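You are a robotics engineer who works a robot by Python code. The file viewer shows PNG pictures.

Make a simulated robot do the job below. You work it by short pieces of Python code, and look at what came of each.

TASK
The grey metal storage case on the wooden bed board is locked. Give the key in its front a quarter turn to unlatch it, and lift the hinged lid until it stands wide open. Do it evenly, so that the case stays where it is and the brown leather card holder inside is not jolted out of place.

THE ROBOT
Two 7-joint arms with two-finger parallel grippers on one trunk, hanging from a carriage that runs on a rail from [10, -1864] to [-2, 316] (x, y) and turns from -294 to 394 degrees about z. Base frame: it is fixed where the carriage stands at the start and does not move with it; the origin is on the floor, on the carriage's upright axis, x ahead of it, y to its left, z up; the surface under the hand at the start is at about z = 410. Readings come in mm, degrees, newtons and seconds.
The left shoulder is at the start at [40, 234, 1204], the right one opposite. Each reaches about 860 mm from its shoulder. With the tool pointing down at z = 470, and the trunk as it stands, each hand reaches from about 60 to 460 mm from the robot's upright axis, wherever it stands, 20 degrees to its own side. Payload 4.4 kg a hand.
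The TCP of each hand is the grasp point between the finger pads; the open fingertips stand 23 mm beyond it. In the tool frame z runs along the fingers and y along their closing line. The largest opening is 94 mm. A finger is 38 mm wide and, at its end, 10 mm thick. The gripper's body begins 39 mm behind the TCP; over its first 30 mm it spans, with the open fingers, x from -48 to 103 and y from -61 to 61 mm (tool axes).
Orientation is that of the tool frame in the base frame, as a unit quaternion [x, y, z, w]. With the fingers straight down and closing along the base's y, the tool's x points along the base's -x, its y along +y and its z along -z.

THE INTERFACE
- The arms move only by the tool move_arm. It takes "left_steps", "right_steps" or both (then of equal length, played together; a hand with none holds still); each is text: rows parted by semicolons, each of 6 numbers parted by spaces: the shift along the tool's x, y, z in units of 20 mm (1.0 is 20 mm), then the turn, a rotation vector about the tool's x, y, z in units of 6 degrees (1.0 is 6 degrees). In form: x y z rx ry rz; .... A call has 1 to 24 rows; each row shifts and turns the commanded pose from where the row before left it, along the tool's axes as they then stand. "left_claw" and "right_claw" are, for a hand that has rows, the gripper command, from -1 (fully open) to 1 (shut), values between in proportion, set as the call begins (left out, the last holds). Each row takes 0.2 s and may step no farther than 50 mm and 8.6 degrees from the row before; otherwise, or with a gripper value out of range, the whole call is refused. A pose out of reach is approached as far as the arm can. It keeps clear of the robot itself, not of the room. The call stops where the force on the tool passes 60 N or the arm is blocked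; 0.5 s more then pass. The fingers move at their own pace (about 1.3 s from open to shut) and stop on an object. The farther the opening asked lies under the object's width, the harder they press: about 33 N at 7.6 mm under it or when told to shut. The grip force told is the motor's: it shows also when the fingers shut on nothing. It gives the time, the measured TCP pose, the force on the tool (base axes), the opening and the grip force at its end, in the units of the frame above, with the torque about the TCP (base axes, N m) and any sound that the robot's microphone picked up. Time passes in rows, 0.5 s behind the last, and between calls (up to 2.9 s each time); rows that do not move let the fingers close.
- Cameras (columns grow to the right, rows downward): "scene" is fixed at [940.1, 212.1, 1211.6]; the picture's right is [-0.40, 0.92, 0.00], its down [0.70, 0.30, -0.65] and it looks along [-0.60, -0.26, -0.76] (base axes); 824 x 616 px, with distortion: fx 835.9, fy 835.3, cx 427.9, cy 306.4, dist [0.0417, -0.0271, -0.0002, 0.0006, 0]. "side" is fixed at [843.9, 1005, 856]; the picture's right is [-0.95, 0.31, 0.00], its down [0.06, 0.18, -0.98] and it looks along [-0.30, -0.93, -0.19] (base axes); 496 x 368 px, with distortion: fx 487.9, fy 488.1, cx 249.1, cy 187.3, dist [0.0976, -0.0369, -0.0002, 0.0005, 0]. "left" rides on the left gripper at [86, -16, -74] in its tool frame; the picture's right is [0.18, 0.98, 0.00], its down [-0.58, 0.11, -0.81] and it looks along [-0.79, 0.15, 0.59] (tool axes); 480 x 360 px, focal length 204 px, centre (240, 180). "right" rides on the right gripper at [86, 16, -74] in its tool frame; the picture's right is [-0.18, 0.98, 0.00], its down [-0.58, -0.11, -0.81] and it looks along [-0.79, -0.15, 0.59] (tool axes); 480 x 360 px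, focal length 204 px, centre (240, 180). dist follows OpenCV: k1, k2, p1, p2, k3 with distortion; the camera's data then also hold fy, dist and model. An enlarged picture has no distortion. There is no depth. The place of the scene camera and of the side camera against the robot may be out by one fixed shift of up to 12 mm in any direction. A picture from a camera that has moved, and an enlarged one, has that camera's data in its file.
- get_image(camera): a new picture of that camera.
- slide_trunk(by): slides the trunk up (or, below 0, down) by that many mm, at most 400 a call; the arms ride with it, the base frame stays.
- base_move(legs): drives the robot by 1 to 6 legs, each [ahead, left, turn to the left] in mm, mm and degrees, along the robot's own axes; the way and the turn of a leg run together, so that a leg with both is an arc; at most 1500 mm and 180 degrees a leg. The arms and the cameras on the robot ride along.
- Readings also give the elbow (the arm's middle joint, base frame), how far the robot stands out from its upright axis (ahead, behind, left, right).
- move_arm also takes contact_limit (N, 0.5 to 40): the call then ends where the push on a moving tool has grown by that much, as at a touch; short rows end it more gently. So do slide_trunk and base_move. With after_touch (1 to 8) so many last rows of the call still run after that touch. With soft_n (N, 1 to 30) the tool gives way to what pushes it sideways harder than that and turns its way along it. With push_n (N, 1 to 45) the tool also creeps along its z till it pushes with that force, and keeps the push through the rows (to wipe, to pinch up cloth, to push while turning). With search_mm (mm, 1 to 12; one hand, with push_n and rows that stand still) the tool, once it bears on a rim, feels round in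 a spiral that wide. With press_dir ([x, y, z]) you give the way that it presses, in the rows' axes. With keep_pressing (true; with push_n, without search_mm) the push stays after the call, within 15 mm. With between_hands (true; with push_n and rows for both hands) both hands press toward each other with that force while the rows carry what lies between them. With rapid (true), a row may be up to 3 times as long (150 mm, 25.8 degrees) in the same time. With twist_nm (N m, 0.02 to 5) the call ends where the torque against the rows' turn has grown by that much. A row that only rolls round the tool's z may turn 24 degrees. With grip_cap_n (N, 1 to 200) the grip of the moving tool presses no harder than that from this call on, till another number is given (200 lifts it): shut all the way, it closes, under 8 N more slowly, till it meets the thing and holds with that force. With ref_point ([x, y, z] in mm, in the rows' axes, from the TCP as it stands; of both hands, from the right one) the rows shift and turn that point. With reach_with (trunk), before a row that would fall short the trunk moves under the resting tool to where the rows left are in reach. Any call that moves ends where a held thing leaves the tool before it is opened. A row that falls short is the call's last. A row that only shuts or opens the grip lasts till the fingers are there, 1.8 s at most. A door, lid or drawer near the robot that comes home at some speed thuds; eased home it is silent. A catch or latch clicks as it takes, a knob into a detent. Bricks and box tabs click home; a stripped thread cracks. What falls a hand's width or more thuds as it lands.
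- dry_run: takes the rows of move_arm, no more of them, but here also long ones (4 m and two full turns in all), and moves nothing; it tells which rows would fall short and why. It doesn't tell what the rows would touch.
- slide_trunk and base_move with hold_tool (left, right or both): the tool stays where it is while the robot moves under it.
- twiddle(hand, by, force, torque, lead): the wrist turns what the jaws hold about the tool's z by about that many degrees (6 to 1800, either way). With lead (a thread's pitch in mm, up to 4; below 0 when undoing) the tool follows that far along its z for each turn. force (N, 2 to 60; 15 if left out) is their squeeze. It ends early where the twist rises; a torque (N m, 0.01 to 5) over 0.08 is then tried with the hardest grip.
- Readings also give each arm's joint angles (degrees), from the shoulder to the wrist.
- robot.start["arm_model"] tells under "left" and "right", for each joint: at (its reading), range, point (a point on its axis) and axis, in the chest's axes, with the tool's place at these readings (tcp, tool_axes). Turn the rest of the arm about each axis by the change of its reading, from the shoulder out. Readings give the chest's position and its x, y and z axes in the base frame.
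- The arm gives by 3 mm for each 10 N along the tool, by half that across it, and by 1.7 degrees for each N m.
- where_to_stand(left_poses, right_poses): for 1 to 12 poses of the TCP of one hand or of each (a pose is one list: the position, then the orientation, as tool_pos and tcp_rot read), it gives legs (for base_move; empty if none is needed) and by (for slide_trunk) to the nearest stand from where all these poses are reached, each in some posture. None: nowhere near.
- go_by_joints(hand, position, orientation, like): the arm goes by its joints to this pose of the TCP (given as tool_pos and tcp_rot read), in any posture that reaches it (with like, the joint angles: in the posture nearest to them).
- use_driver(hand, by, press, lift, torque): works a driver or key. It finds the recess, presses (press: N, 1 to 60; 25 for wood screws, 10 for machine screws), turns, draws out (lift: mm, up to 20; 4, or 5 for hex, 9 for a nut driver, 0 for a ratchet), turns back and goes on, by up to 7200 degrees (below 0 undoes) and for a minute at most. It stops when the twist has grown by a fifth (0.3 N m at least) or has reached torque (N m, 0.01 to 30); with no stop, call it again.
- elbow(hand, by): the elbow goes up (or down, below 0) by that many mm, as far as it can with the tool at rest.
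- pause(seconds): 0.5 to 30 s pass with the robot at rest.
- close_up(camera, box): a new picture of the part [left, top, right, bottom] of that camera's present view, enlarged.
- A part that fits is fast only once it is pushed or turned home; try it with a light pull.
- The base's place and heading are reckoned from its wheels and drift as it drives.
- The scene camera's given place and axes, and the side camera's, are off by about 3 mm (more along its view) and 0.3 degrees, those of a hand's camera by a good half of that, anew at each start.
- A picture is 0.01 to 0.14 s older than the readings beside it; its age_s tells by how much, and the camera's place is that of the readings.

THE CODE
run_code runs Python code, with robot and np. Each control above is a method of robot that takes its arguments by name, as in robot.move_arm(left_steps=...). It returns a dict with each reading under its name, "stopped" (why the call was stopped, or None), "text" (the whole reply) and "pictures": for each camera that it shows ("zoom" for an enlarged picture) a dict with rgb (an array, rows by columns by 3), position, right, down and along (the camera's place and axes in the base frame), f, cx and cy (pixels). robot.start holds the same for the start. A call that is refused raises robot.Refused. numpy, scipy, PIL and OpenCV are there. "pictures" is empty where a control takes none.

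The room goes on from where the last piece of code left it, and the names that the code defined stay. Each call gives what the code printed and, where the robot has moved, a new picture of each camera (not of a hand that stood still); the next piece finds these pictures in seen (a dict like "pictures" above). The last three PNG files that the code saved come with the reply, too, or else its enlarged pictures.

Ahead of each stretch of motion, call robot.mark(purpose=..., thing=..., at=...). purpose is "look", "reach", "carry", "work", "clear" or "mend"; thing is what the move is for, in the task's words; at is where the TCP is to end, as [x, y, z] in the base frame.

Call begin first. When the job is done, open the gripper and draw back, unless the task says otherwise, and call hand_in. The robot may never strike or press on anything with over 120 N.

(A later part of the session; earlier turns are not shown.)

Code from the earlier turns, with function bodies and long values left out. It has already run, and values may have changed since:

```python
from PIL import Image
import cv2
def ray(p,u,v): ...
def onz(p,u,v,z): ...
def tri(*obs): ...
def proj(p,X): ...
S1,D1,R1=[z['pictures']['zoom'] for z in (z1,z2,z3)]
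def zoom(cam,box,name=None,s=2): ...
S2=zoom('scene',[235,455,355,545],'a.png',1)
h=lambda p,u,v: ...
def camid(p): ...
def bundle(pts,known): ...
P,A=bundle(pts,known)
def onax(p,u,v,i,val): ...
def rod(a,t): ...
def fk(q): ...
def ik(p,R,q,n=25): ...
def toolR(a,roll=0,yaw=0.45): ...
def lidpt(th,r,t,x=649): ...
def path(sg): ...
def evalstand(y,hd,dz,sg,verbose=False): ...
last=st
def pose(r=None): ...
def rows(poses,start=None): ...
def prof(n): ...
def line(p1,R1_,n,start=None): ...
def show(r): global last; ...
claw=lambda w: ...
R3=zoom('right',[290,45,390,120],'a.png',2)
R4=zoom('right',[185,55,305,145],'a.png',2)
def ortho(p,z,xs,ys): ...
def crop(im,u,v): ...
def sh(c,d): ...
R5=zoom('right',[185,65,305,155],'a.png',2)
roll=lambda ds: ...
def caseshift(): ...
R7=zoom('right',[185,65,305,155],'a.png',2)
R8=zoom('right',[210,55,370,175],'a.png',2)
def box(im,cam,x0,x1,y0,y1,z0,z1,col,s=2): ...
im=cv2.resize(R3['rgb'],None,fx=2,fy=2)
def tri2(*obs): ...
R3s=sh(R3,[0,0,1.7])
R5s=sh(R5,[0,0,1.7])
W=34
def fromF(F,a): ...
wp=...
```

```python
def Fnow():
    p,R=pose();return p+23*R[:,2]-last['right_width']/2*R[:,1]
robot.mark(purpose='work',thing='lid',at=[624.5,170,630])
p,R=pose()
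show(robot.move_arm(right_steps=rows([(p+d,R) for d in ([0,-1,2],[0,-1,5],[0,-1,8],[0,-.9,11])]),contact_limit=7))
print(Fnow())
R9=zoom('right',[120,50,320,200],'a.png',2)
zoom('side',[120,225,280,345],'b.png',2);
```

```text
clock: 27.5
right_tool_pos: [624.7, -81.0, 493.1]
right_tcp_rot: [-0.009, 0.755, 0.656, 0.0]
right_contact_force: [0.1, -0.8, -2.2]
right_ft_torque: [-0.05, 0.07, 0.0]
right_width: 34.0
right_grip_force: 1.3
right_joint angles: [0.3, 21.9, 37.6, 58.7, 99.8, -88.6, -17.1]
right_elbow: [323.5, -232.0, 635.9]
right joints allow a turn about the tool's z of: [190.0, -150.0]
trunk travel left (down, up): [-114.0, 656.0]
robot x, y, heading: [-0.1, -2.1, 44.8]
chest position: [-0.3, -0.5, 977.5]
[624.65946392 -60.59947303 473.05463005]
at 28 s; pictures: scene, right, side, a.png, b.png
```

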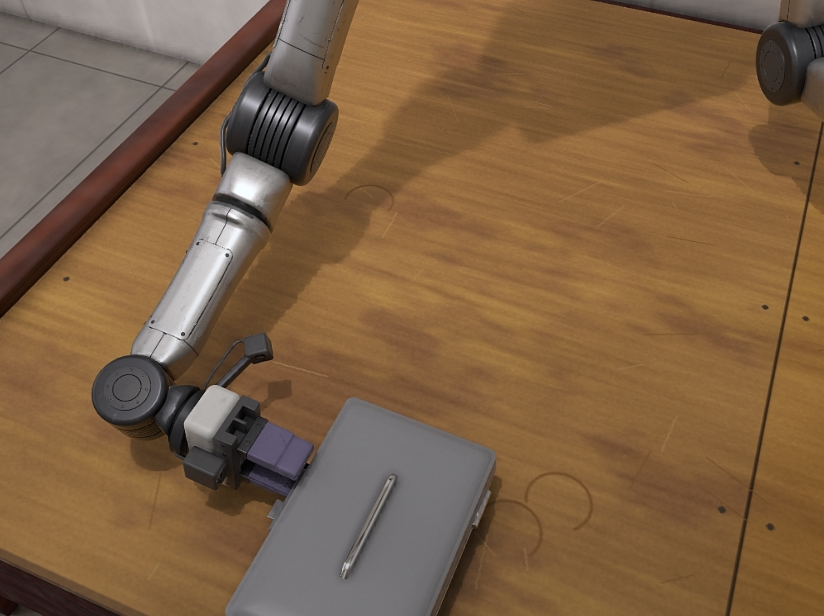

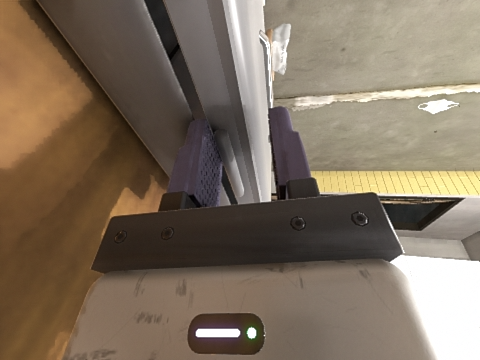

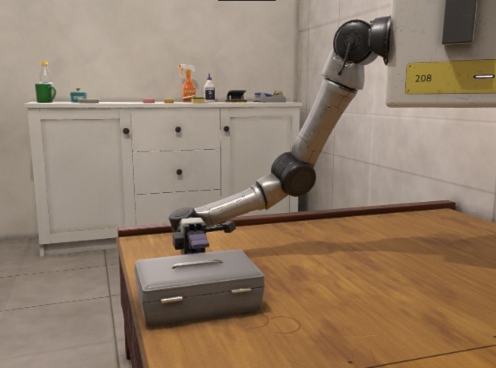

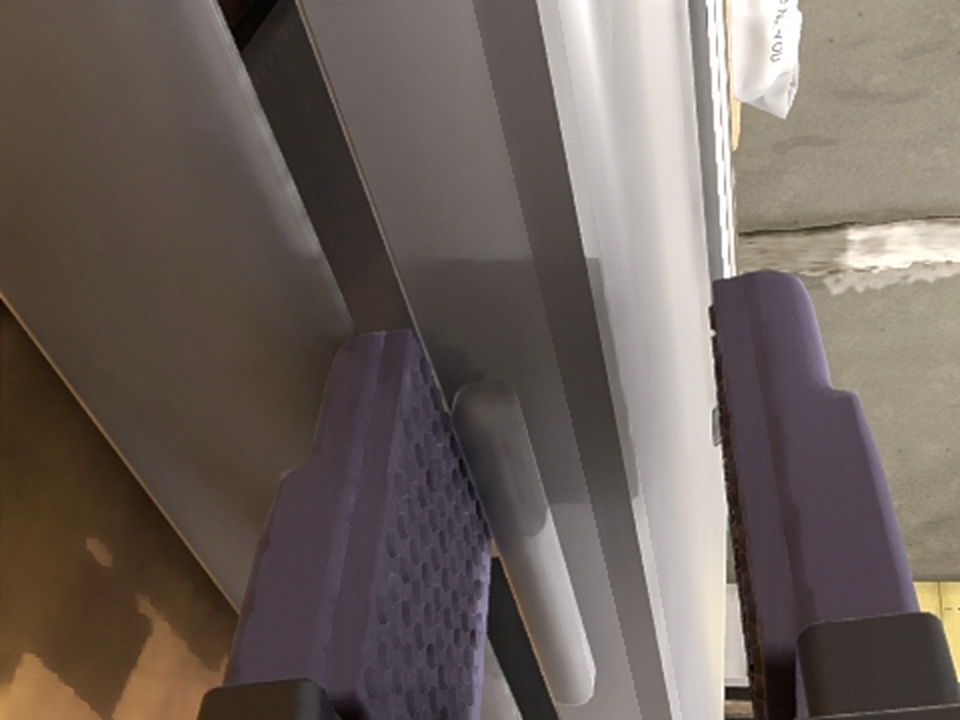

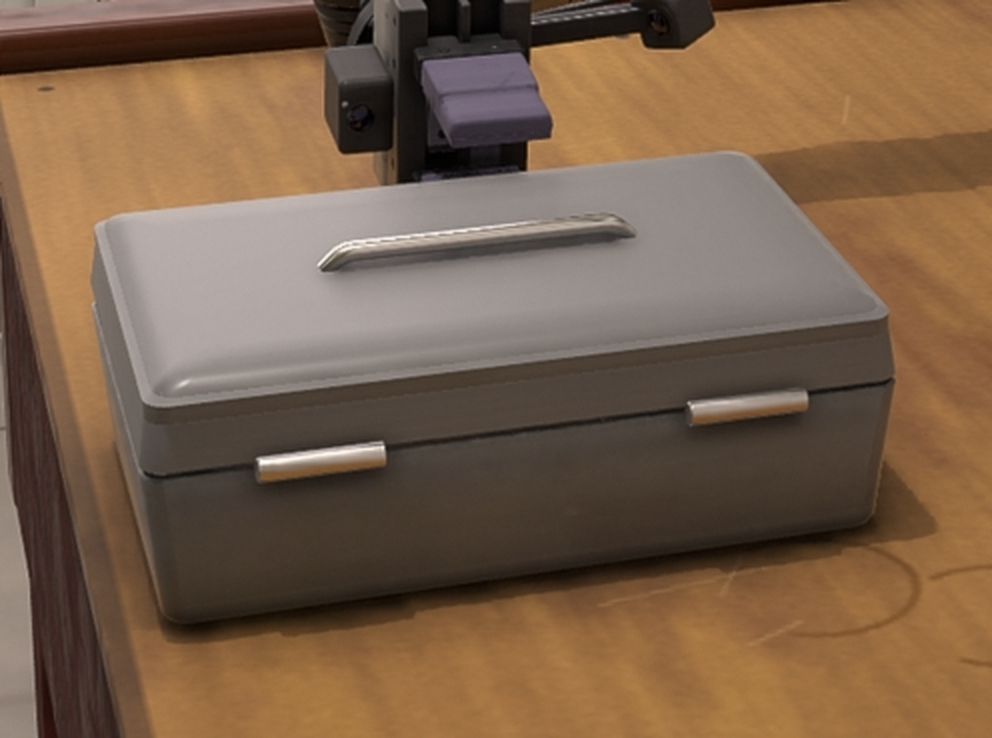

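```python
HG=np.array([649,108.5,465.0])
def lidpose(th,dl,s,x=622.5):
    R=toolR(th+dl,-90);return fromF(lidpt(th,174.5,1.3,x)+s*R[:,2],th+dl)
seq=[(3.7,8,5,624),(6,11,5,623),(9,13,7),(12,13,12),(16,9,18),(20,5,24),(24,2,28),(27,0,29)]
rest=[(40,-3,29),(55,-6,29),(70,-8,29),(85,-8,29),(100,-9,29),(115,-14,29)]
print([fromF(*( (lidpose(*q)[0]),0))[0] is None for q in seq[:0]])
d=robot.dry_run(right_steps=rows([lidpose(*q) for q in seq+rest]))['text'];print(d)
show(robot.move_arm(right_steps=rows([lidpose(*q) for q in seq]),contact_limit=6))
print(Fnow(),lidpose(*seq[-1])[0])
R9=zoom('right',[120,50,320,200],'a.png',2)
zoom('side',[120,215,280,335],'b.png',2);
```

```text
[]
every row is in reach
clock: 29.9
right_tool_pos: [622.9, -65.6, 524.7]
right_tcp_rot: [0.0, 0.843, 0.537, -0.005]
right_contact_force: [-0.6, -0.5, -1.8]
right_ft_torque: [-0.04, 0.03, 0.05]
right_width: 33.9
right_grip_force: 1.2
right_joint angles: [-5.5, 22.9, 32.9, 78.9, 87.4, -79.9, 2.0]
right_elbow: [302.3, -255.2, 639.1]
right joints allow a turn about the tool's z of: [170.0, -170.0]
trunk travel left (down, up): [-114.0, 656.0]
robot x, y, heading: [-0.1, -2.0, 44.8]
chest position: [-0.5, -0.7, 977.5]
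stopped in row 5 (right hand): the force on the tool changed by as much as was asked; the commanded pose now lies on the row's line, as far along as the tool got
[622.61481558 -51.92119313 499.61790654] [622.3973976 -33.3269761 557.8028186]
at 30 s; pictures: scene, right, side, a.png, b.png
```

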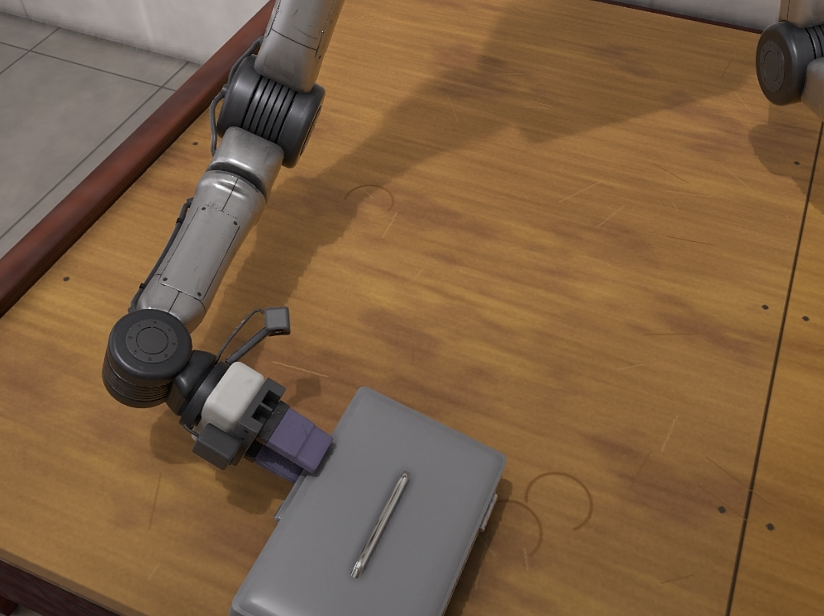

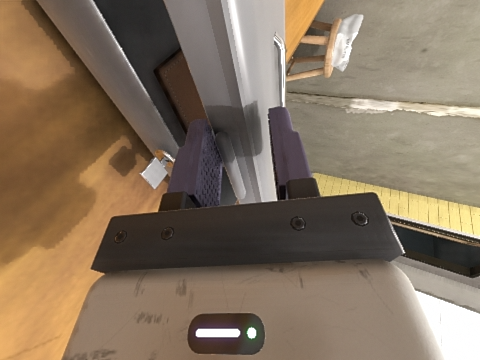

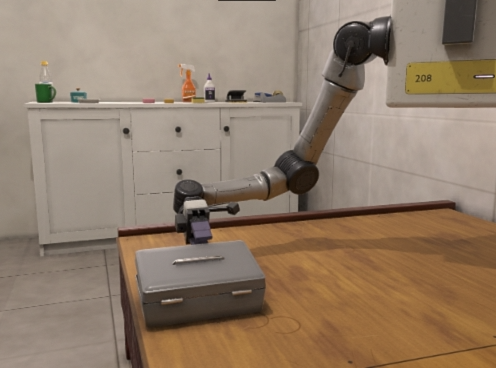

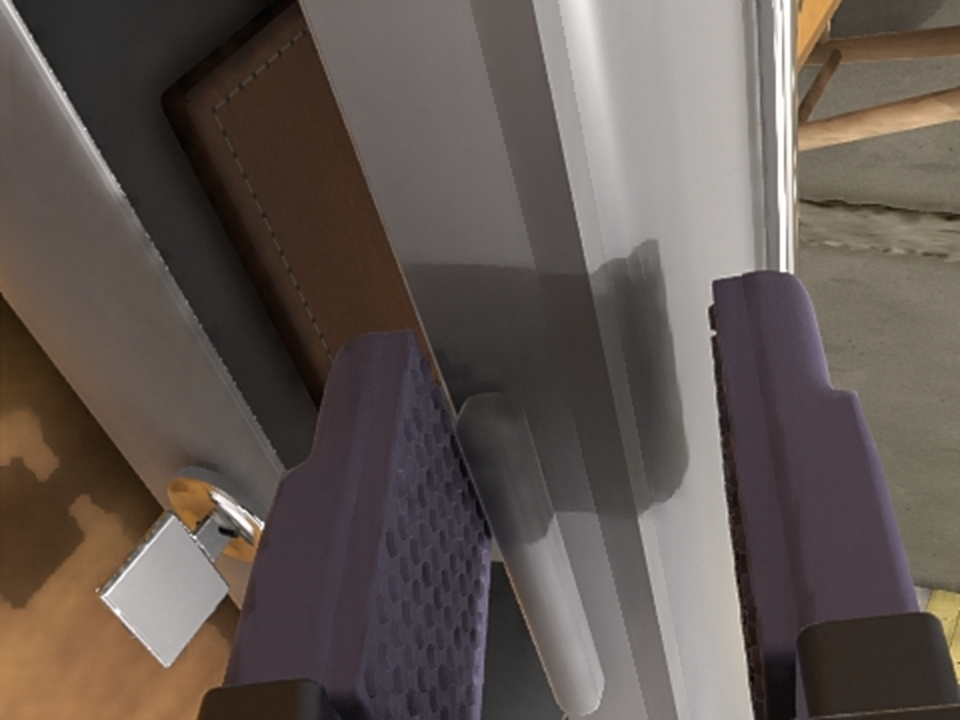

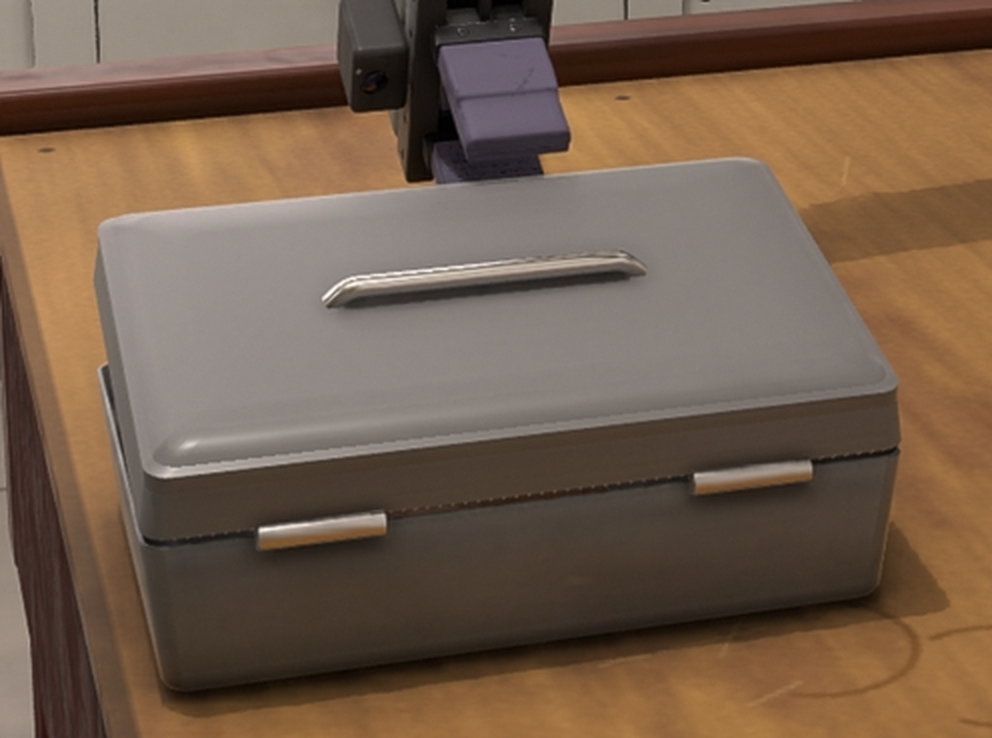

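```python
S4=zoom('scene',[200,380,520,616],'a.png',1)
caseshift()
D2=zoom('side',[120,235,280,345],'b.png',2)
R10=zoom('right',[190,110,270,170],'c.png',2)
a=D1['rgb'].astype(np.float32);b=D2['rgb'].astype(np.float32)
for u,v in((160,218),(374,190),(90,290),(430,243)):
    t=a[v-12:v+12,u-36:u+36];m=cv2.matchTemplate(b[v-24:v+24,u-48:u+48],t,cv2.TM_CCOEFF_NORMED)
    _,s,_,l=cv2.minMaxLoc(m);print((u,v),round(s,2),l[0]-12,l[1]-12)
```

```text
(384, 62) 0.83 [-16.3   3.2  -0. ]
(752, 192) 0.94 [-1.  11.1 -0. ]
(490, 262) 0.35 [ 7.  12.3  0. ]
(370, 500) 0.55 [-2.9  9.4  0. ]
(712, 372) 0.87 [0.8 6.9 0. ]
(160, 218) 0.94 0 4
(374, 190) 0.97 2 5
(90, 290) 0.99 0 4
(430, 243) 0.98 3 5
at 30 s; pictures: a.png, b.png, c.png
```

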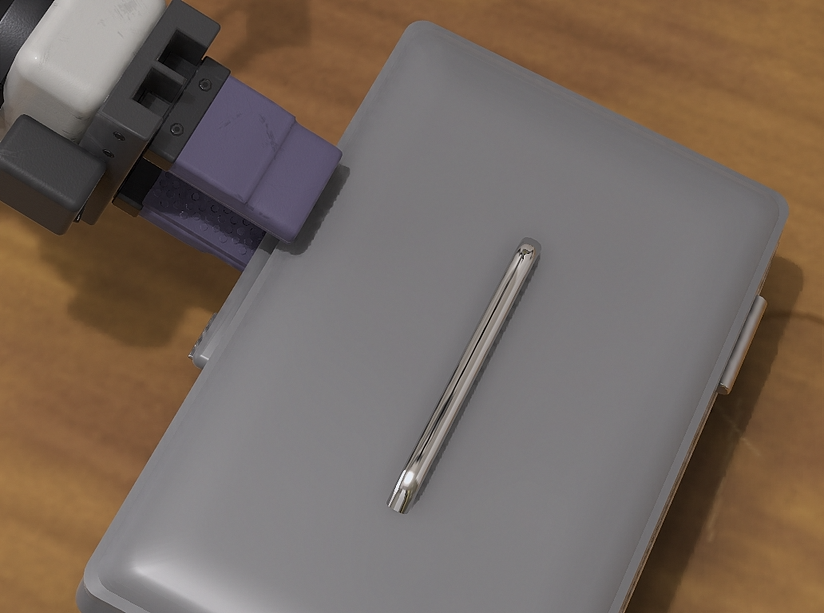

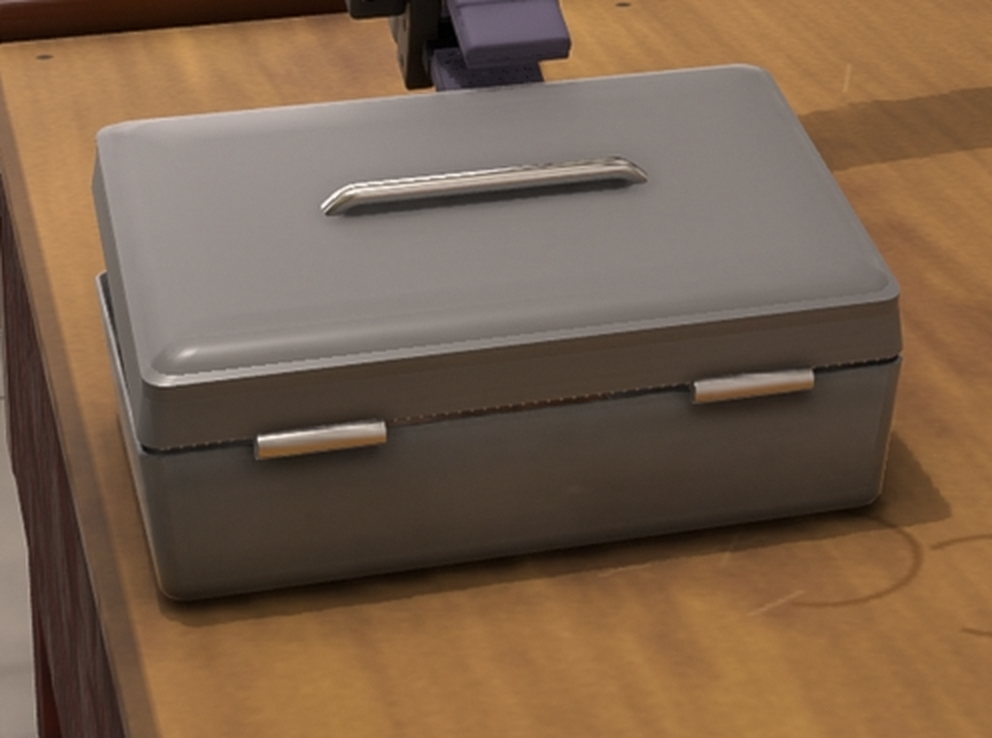

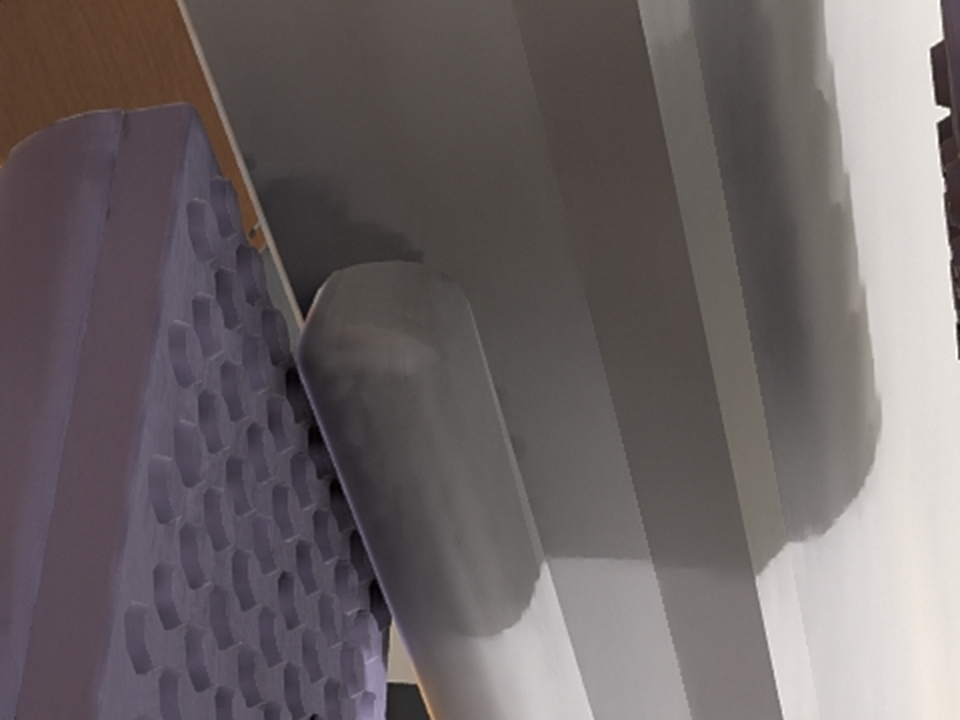

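```python
XA=np.array([1,.006,0]);XA/=np.linalg.norm(XA)
def arc(angs,H,shifts=None,start=None,dls=None):
    p,R=start or pose();out=[]
    for i,a in enumerate(angs):
        Q=rod(XA,-np.radians(a));c=H+Q@(p+20*R[:,2]-H)+(0 if shifts is None else np.array(shifts[i]))
        R2_=rod(XA,-np.radians(a+(0 if dls is None else dls[i])))@R
        out.append((c-20*R2_[:,2],R2_))
    return out
print(robot.dry_run(right_steps=rows(arc(np.arange(10,111,10),np.array([649,112,465]))))['text'])
robot.mark(purpose='work',thing='lid',at=last['right_tool_pos'])
show(robot.move_arm(right_steps='0 0 0 0 0 0',right_claw=1,grip_cap_n=12))
R9=zoom('right',[120,50,320,200],'a.png',2)
```

```text
every row is in reach
clock: 32.5
right_tool_pos: [622.1, -66.4, 525.0]
right_tcp_rot: [0.001, 0.844, 0.537, -0.004]
right_contact_force: [-1.5, -3.9, 0.5]
right_mean force: [-0.49, -2.9, -1.14]
right_ft_torque: [0.03, -0.02, 0.01]
right_width: 9.1
right_grip_force: 17.3
right_joint angles: [-5.6, 23.0, 32.9, 79.1, 87.4, -79.9, 2.1]
right_elbow: [302.5, -260.1, 636.2]
right joints allow a turn about the tool's z of: [170.0, -170.0]
trunk travel left (down, up): [-114.0, 656.0]
robot x, y, heading: [-0.1, -2.1, 44.8]
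chest position: [0.5, -0.7, 976.2]
at 33 s; pictures: scene, right, side, a.png
```

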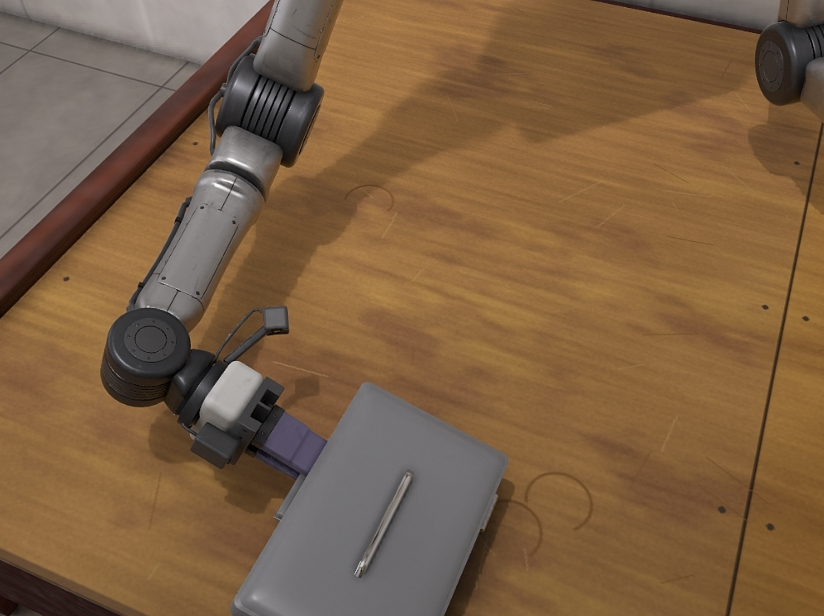

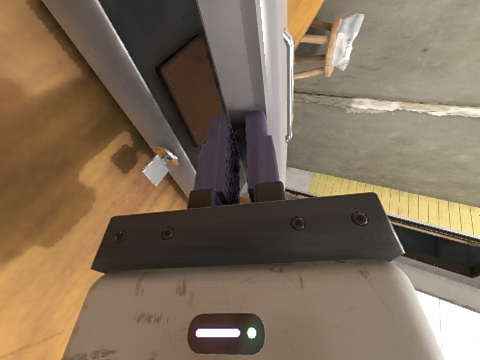

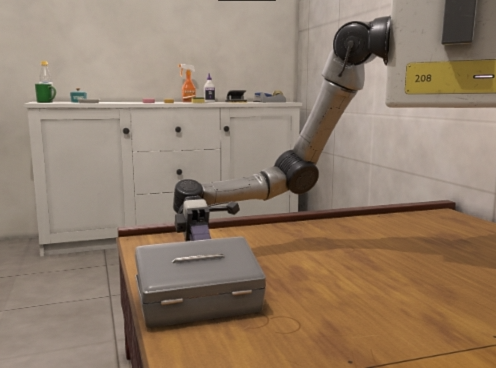

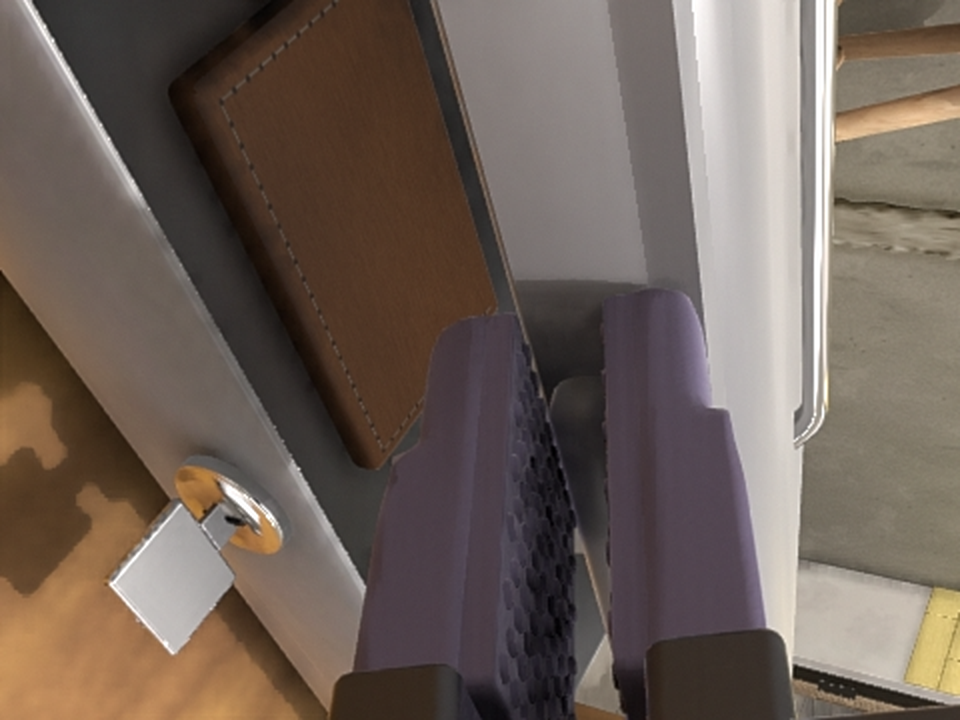

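```python
R10=zoom('right',[200,95,280,155],'a.png',2)
def hingeshift():
    S=zoom('scene',[200,380,520,616]);a=S1['rgb'].astype(np.float32);b=S['rgb'].astype(np.float32)
    for u,v in((710,378),(746,292)):
        t=a[v-12:v+12,u-10:u+14];m=cv2.matchTemplate(b[v-52:v+52,u-50:u+54],t,cv2.TM_CCOEFF_NORMED)
        _,s,_,l=cv2.minMaxLoc(m);print('scene',(u,v),round(s,2),(onz(S,u+l[0]-40,v+l[1]-40,465)-onz(S,u,v,465)).round(1))
    D=zoom('side',[120,235,280,345]);a,b=[cv2.resize(x['rgb'].astype(np.float32),None,fx=4,fy=4,interpolation=cv2.INTER_CUBIC) for x in(D1,D)]
    for u,v in((90,290),(430,243)):
        t=a[4*(v-12):4*(v+12),4*(u-36):4*(u+36)];m=cv2.matchTemplate(b[4*(v-26):4*(v+26),4*(u-50):4*(u+50)],t,cv2.TM_CCOEFF_NORMED)
        _,s,_,l=cv2.minMaxLoc(m);print('side',(u,v),round(s,2),(onz(D,u+l[0]/4-14,v+l[1]/4-14,413)-onz(D,u,v,413)).round(1))
    return S,D
S,D=hingeshift();Image.fromarray(S['rgb']).save('b.png')
p,R=pose()
X=onax(R9,580/2,378/2,0,615.3);print('lip root',X,R.T@(X-p))
```

```text
scene (710, 378) 0.89 [1.1 7.6 0. ]
scene (746, 292) 0.92 [ 0.7  8.  -0. ]
side (90, 290) 0.99 [ 0.5  5.9 -0. ]
side (430, 243) 0.98 [0.6 8.4 0. ]
lip root [615.3 -44.  515. ] [ 6.66318838  0.39174276 24.56518793]
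at 33 s; pictures: a.png, b.png
```

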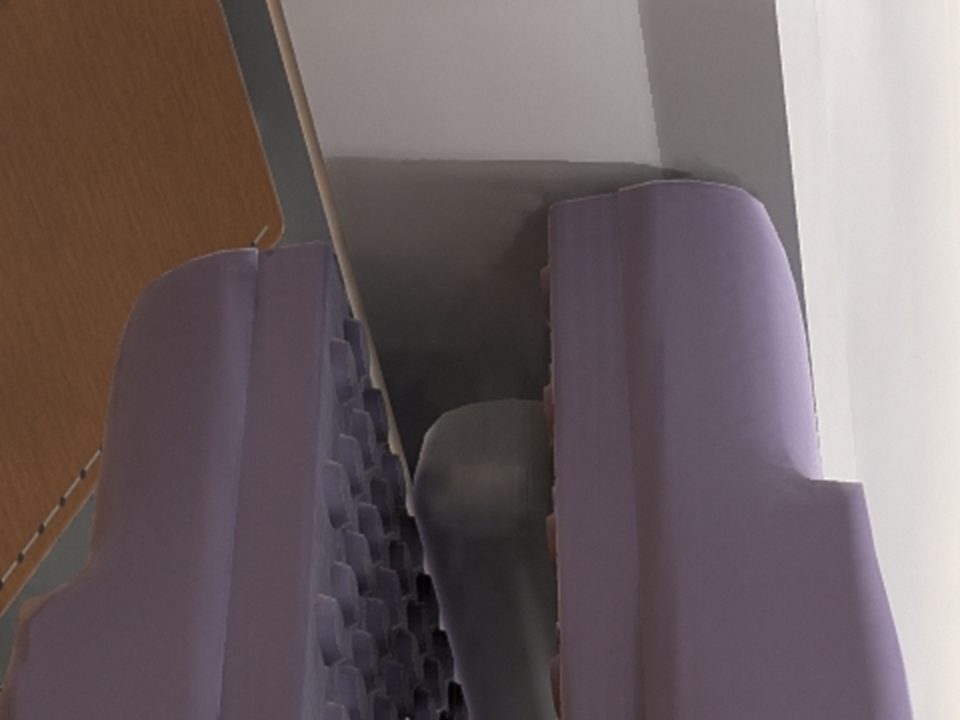

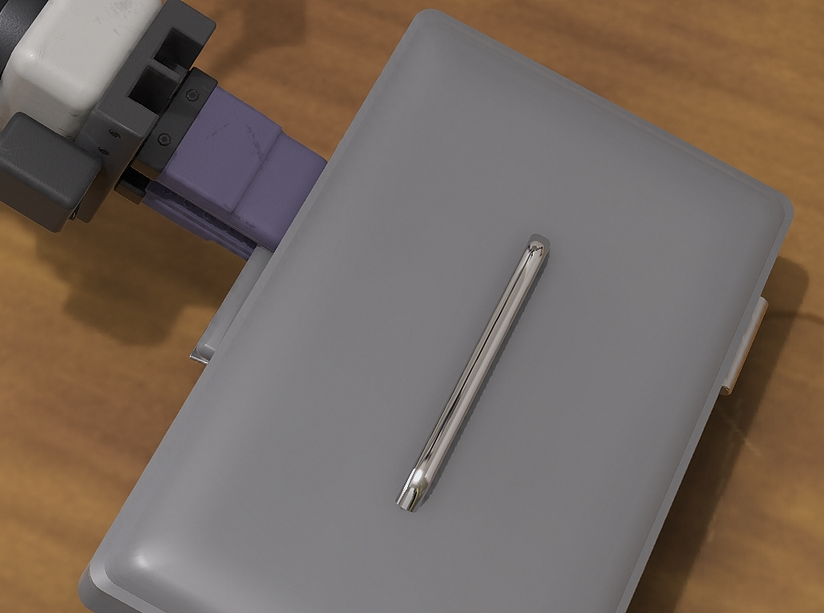

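```python
XA=np.array([1,-.002,0]);XA/=np.linalg.norm(XA)
H=np.array([622,116.0,464.7])
robot.mark(purpose='work',thing='lid',at=[622,170,645])
s=prof(11);angs=30*s
sh_=[np.array([0,-np.cos(np.radians(17+a)),np.sin(np.radians(17+a))])*0.6 for a in angs]
show(robot.move_arm(right_steps=rows(arc(angs,H,sh_,dls=-4*s)),right_claw=1,grip_cap_n=20))
R11=zoom('right',[200,95,280,155],'a.png',2)
S,D=hingeshift()
p,R=pose();c=p+20*R[:,2]-H;print(np.hypot(c[1],c[2]),np.degrees(np.arctan2(c[2],-c[1])))
```

```text
clock: 35.0
right_tool_pos: [623.0, -10.6, 608.2]
right_tcp_rot: [0.002, 0.942, 0.335, -0.002]
right_contact_force: [-1.9, -3.2, 2.4]
right_ft_torque: [0.04, -0.03, -0.26]
right_width: 8.2
right_grip_force: 21.0
right_joint angles: [-2.9, 31.8, 20.1, 101.3, 64.4, -84.2, 37.3]
right_elbow: [347.9, -273.2, 662.8]
right joints allow a turn about the tool's z of: [160.0, -210.0]
trunk travel left (down, up): [-114.0, 656.0]
robot x, y, heading: [-0.1, -2.1, 44.7]
chest position: [0.6, -0.6, 976.2]
scene (710, 378) 0.6 [ 1.1 15.5  0. ]
scene (746, 292) 0.57 [ 4.5 17.1 -0. ]
side (90, 290) 0.99 [ 0.6  6.3 -0. ]
side (430, 243) 0.96 [0.7 8.8 0. ]
171.3805530304136 48.31593632768814
at 35 s; pictures: scene, right, side, a.png
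```

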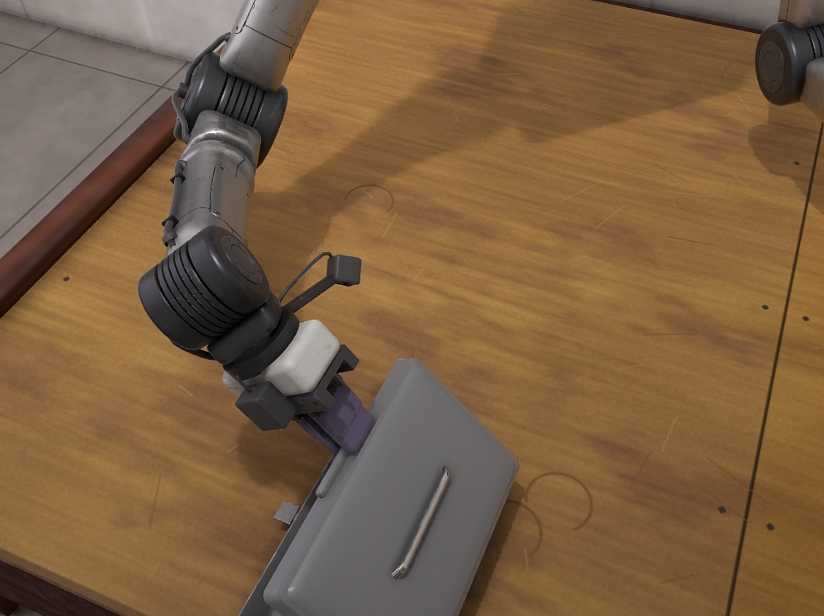

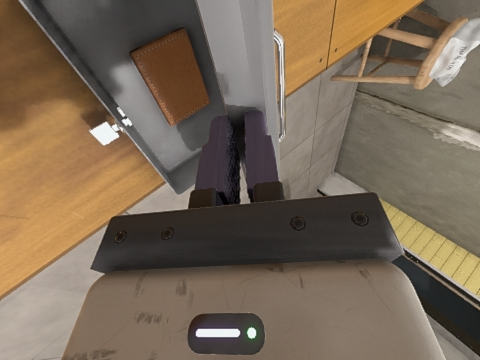

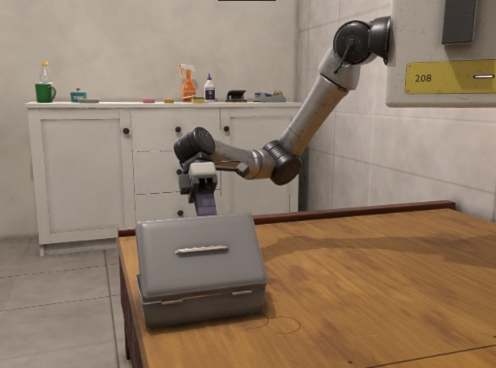

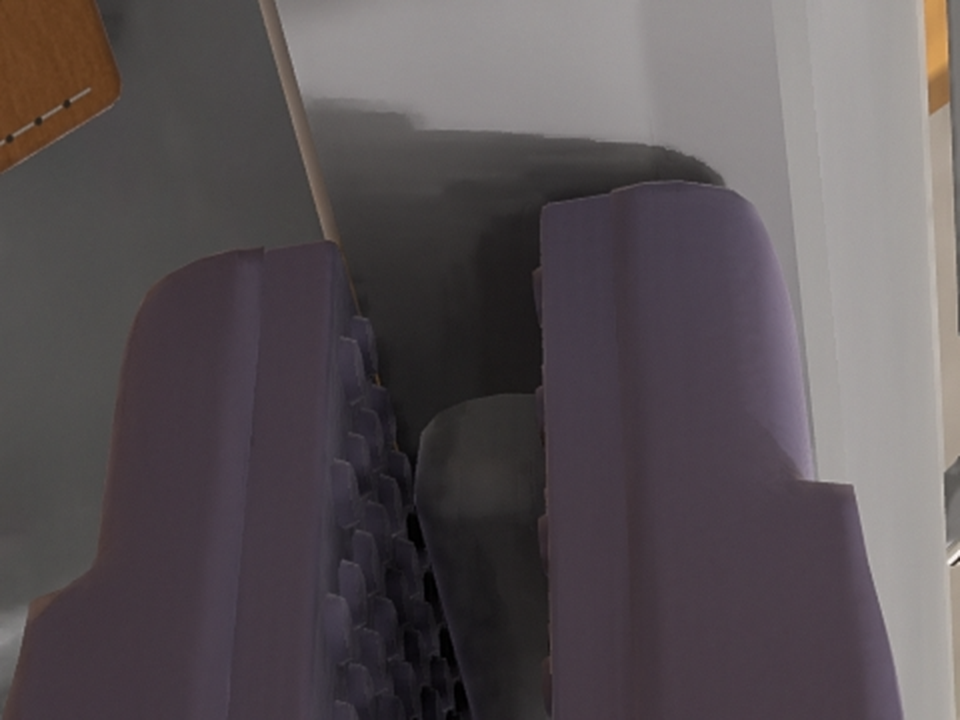

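```python
H=np.array([622,116.7,465.2])
s=prof(13);angs=38*s
sh_=[np.array([0,-np.cos(np.radians(48+a)),np.sin(np.radians(48+a))])*0.7+[-.4,0,0] for a in angs]
show(robot.move_arm(right_steps=rows(arc(angs,H,sh_,dls=-3*s))))
R12=zoom('right',[200,95,280,155],'a.png',2)
S,D=hingeshift();Image.fromarray(S['rgb']).save('b.png')
zoom('side',[110,195,310,345],'c.png',2)
p,R=pose();c=p+20*R[:,2]-H;print(np.hypot(c[1],c[2]),np.degrees(np.arctan2(c[2],-c[1])))
```

```text
clock: 38.0
right_tool_pos: [621.6, 103.7, 657.5]
right_tcp_rot: [0.003, 0.999, 0.038, 0.001]
right_contact_force: [1.7, 1.8, 3.4]
right_ft_torque: [0.11, 0.0, -0.16]
right_width: 8.0
right_grip_force: 19.7
right_joint angles: [27.9, 39.3, -19.5, 97.2, 48.4, -105.8, 66.5]
right_elbow: [470.2, -184.9, 728.2]
right joints allow a turn about the tool's z of: [110.0, -250.0]
trunk travel left (down, up): [-114.0, 656.0]
robot x, y, heading: [-0.1, -2.1, 44.8]
chest position: [1.5, 0.8, 976.9]
scene (710, 378) 0.54 [19.9 -8.1  0. ]
scene (746, 292) 0.77 [-8.9 -7.5 -0. ]
side (90, 290) 0.99 [ 0.   6.8 -0. ]
side (430, 243) 0.96 [0.2 8.9 0. ]
172.7397786579718 86.18913874608356
at 38 s; pictures: scene, right, side, a.png, b.png, c.png
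```

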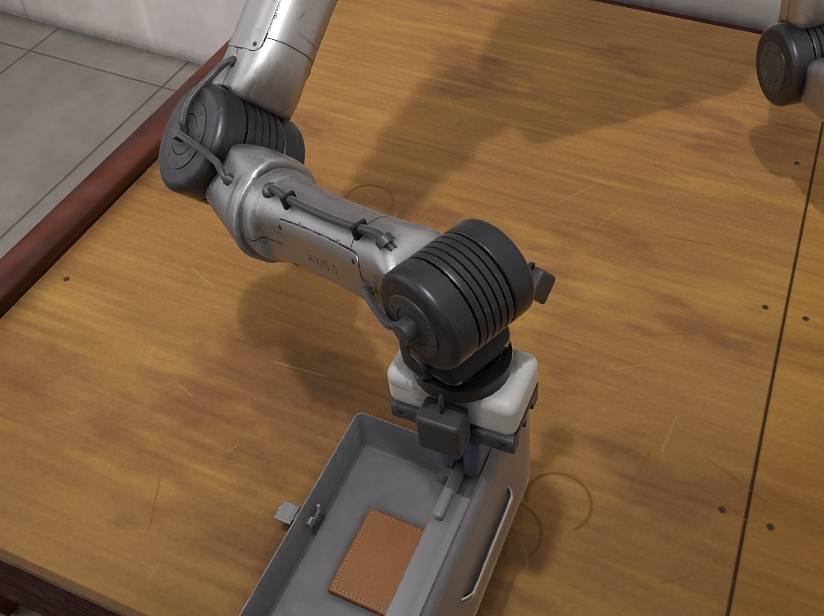

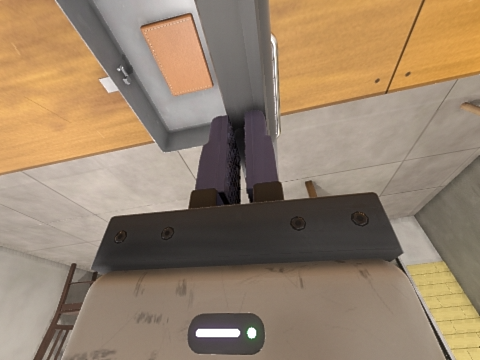

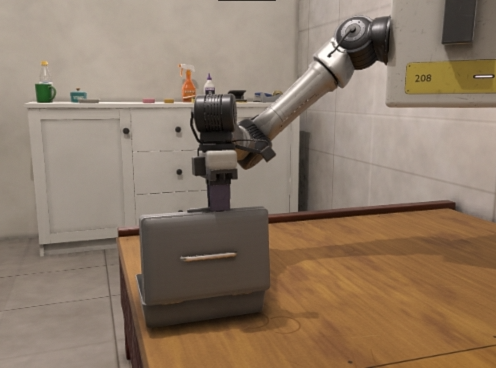

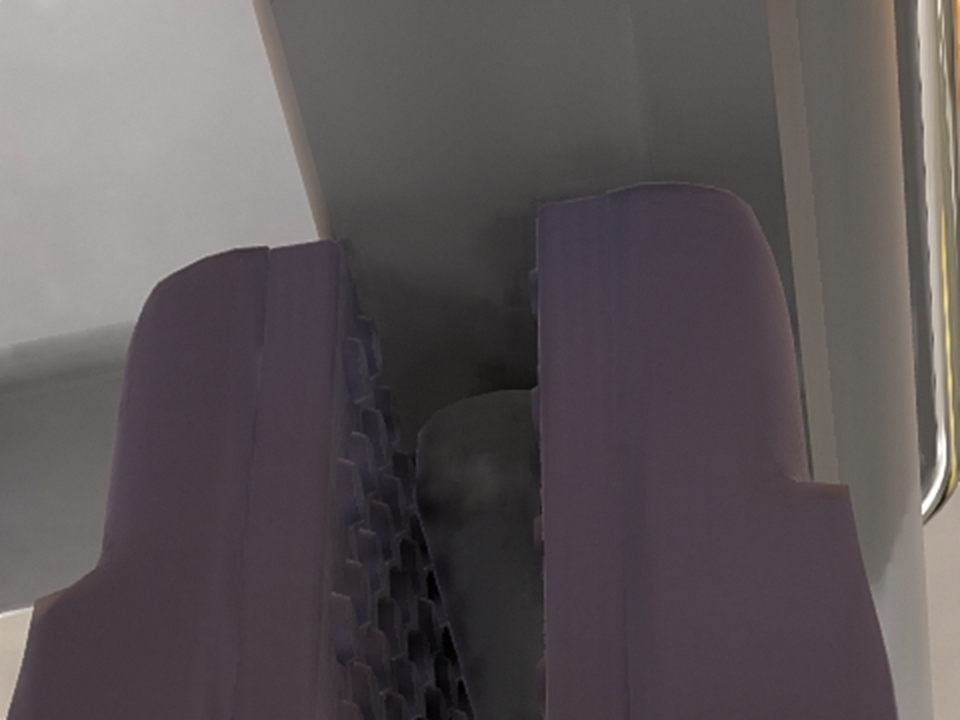

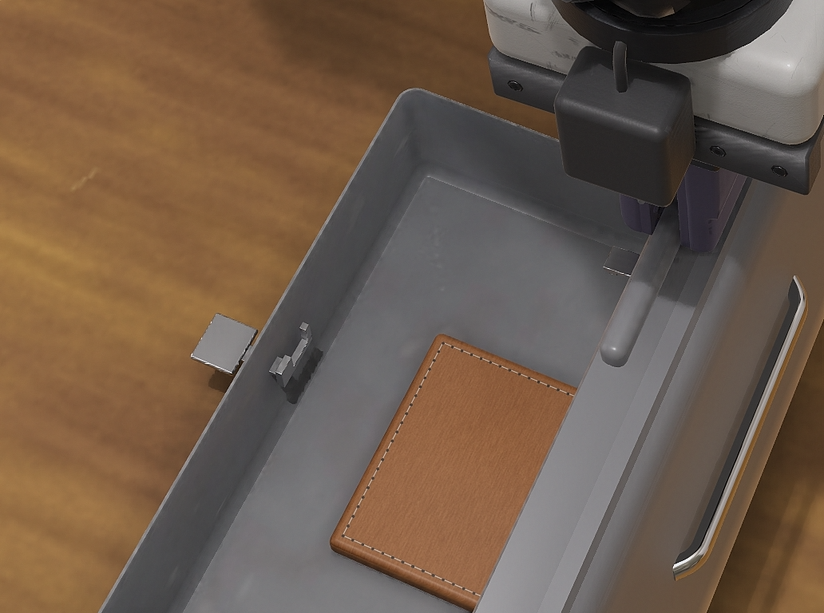

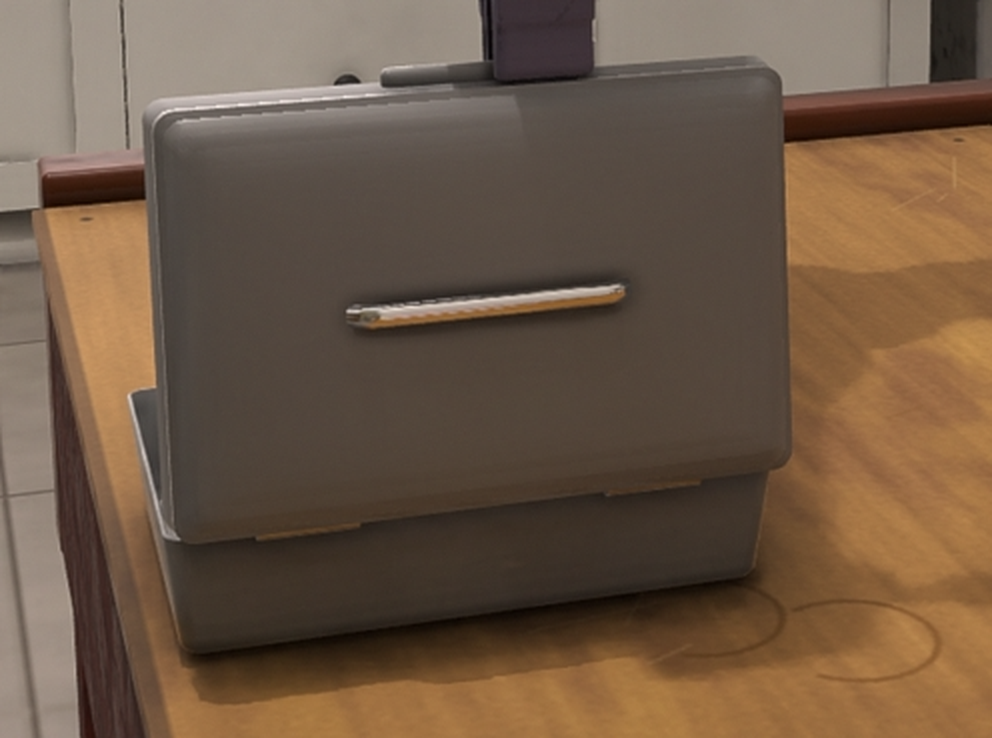

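```python
Sref=S
def frontshift():
    S=zoom('scene',[200,380,520,616]);a=Sref['rgb'].astype(np.float32);b=S['rgb'].astype(np.float32)
    for u,v in((225,342),(412,95),(340,540),(445,342)):
        t=a[v-25:v+25,u-25:u+25];m=cv2.matchTemplate(b[v-55:v+55,u-55:u+55],t,cv2.TM_CCOEFF_NORMED)
        _,s,_,l=cv2.minMaxLoc(m);print((u,v),round(s,2),l[0]-30,l[1]-30)
    return S
s=prof(8);angs=15*s
sh_=[np.array([0.3,0,0.5]) for a in angs]
print(robot.dry_run(right_steps=rows(arc([10,20,30,38],H,dls=[-1,-2,-3,-4])))['text'])
show(robot.move_arm(right_steps=rows(arc(angs,H,sh_,dls=-1*s)),contact_limit=4))
R13=zoom('right',[200,95,280,155],'a.png',2)
Image.fromarray(frontshift()['rgb']).save('b.png')
p,R=pose();c=p+20*R[:,2]-H;print(np.hypot(c[1],c[2]),np.degrees(np.arctan2(c[2],-c[1])))
```

```text
every row is in reach
clock: 39.2
right_tool_pos: [623.1, 110.9, 658.1]
right_tcp_rot: [0.002, 1.0, 0.021, -0.001]
right_contact_force: [0.1, 0.0, -0.9]
right_ft_torque: [0.13, -0.09, 0.01]
right_width: 7.9
right_grip_force: 20.0
right_joint angles: [30.8, 40.2, -23.8, 95.8, 49.7, -105.9, 68.4]
right_elbow: [480.7, -181.2, 735.3]
right joints allow a turn about the tool's z of: [110.0, -250.0]
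trunk travel left (down, up): [-113.0, 657.0]
robot x, y, heading: [-0.1, -2.1, 44.8]
chest position: [-1.1, -1.2, 975.1]
stopped in row 3 (right hand): the force on the tool changed by as much as was asked; the commanded pose now lies on the row's line, as far along as the tool got
(225, 342) 1.0 0 0
(412, 95) 0.99 0 0
(340, 540) 1.0 0 0
(445, 342) 1.0 0 0
172.98880267925455 88.35687110352448
at 39 s; pictures: scene, right, side, a.png, b.png
```

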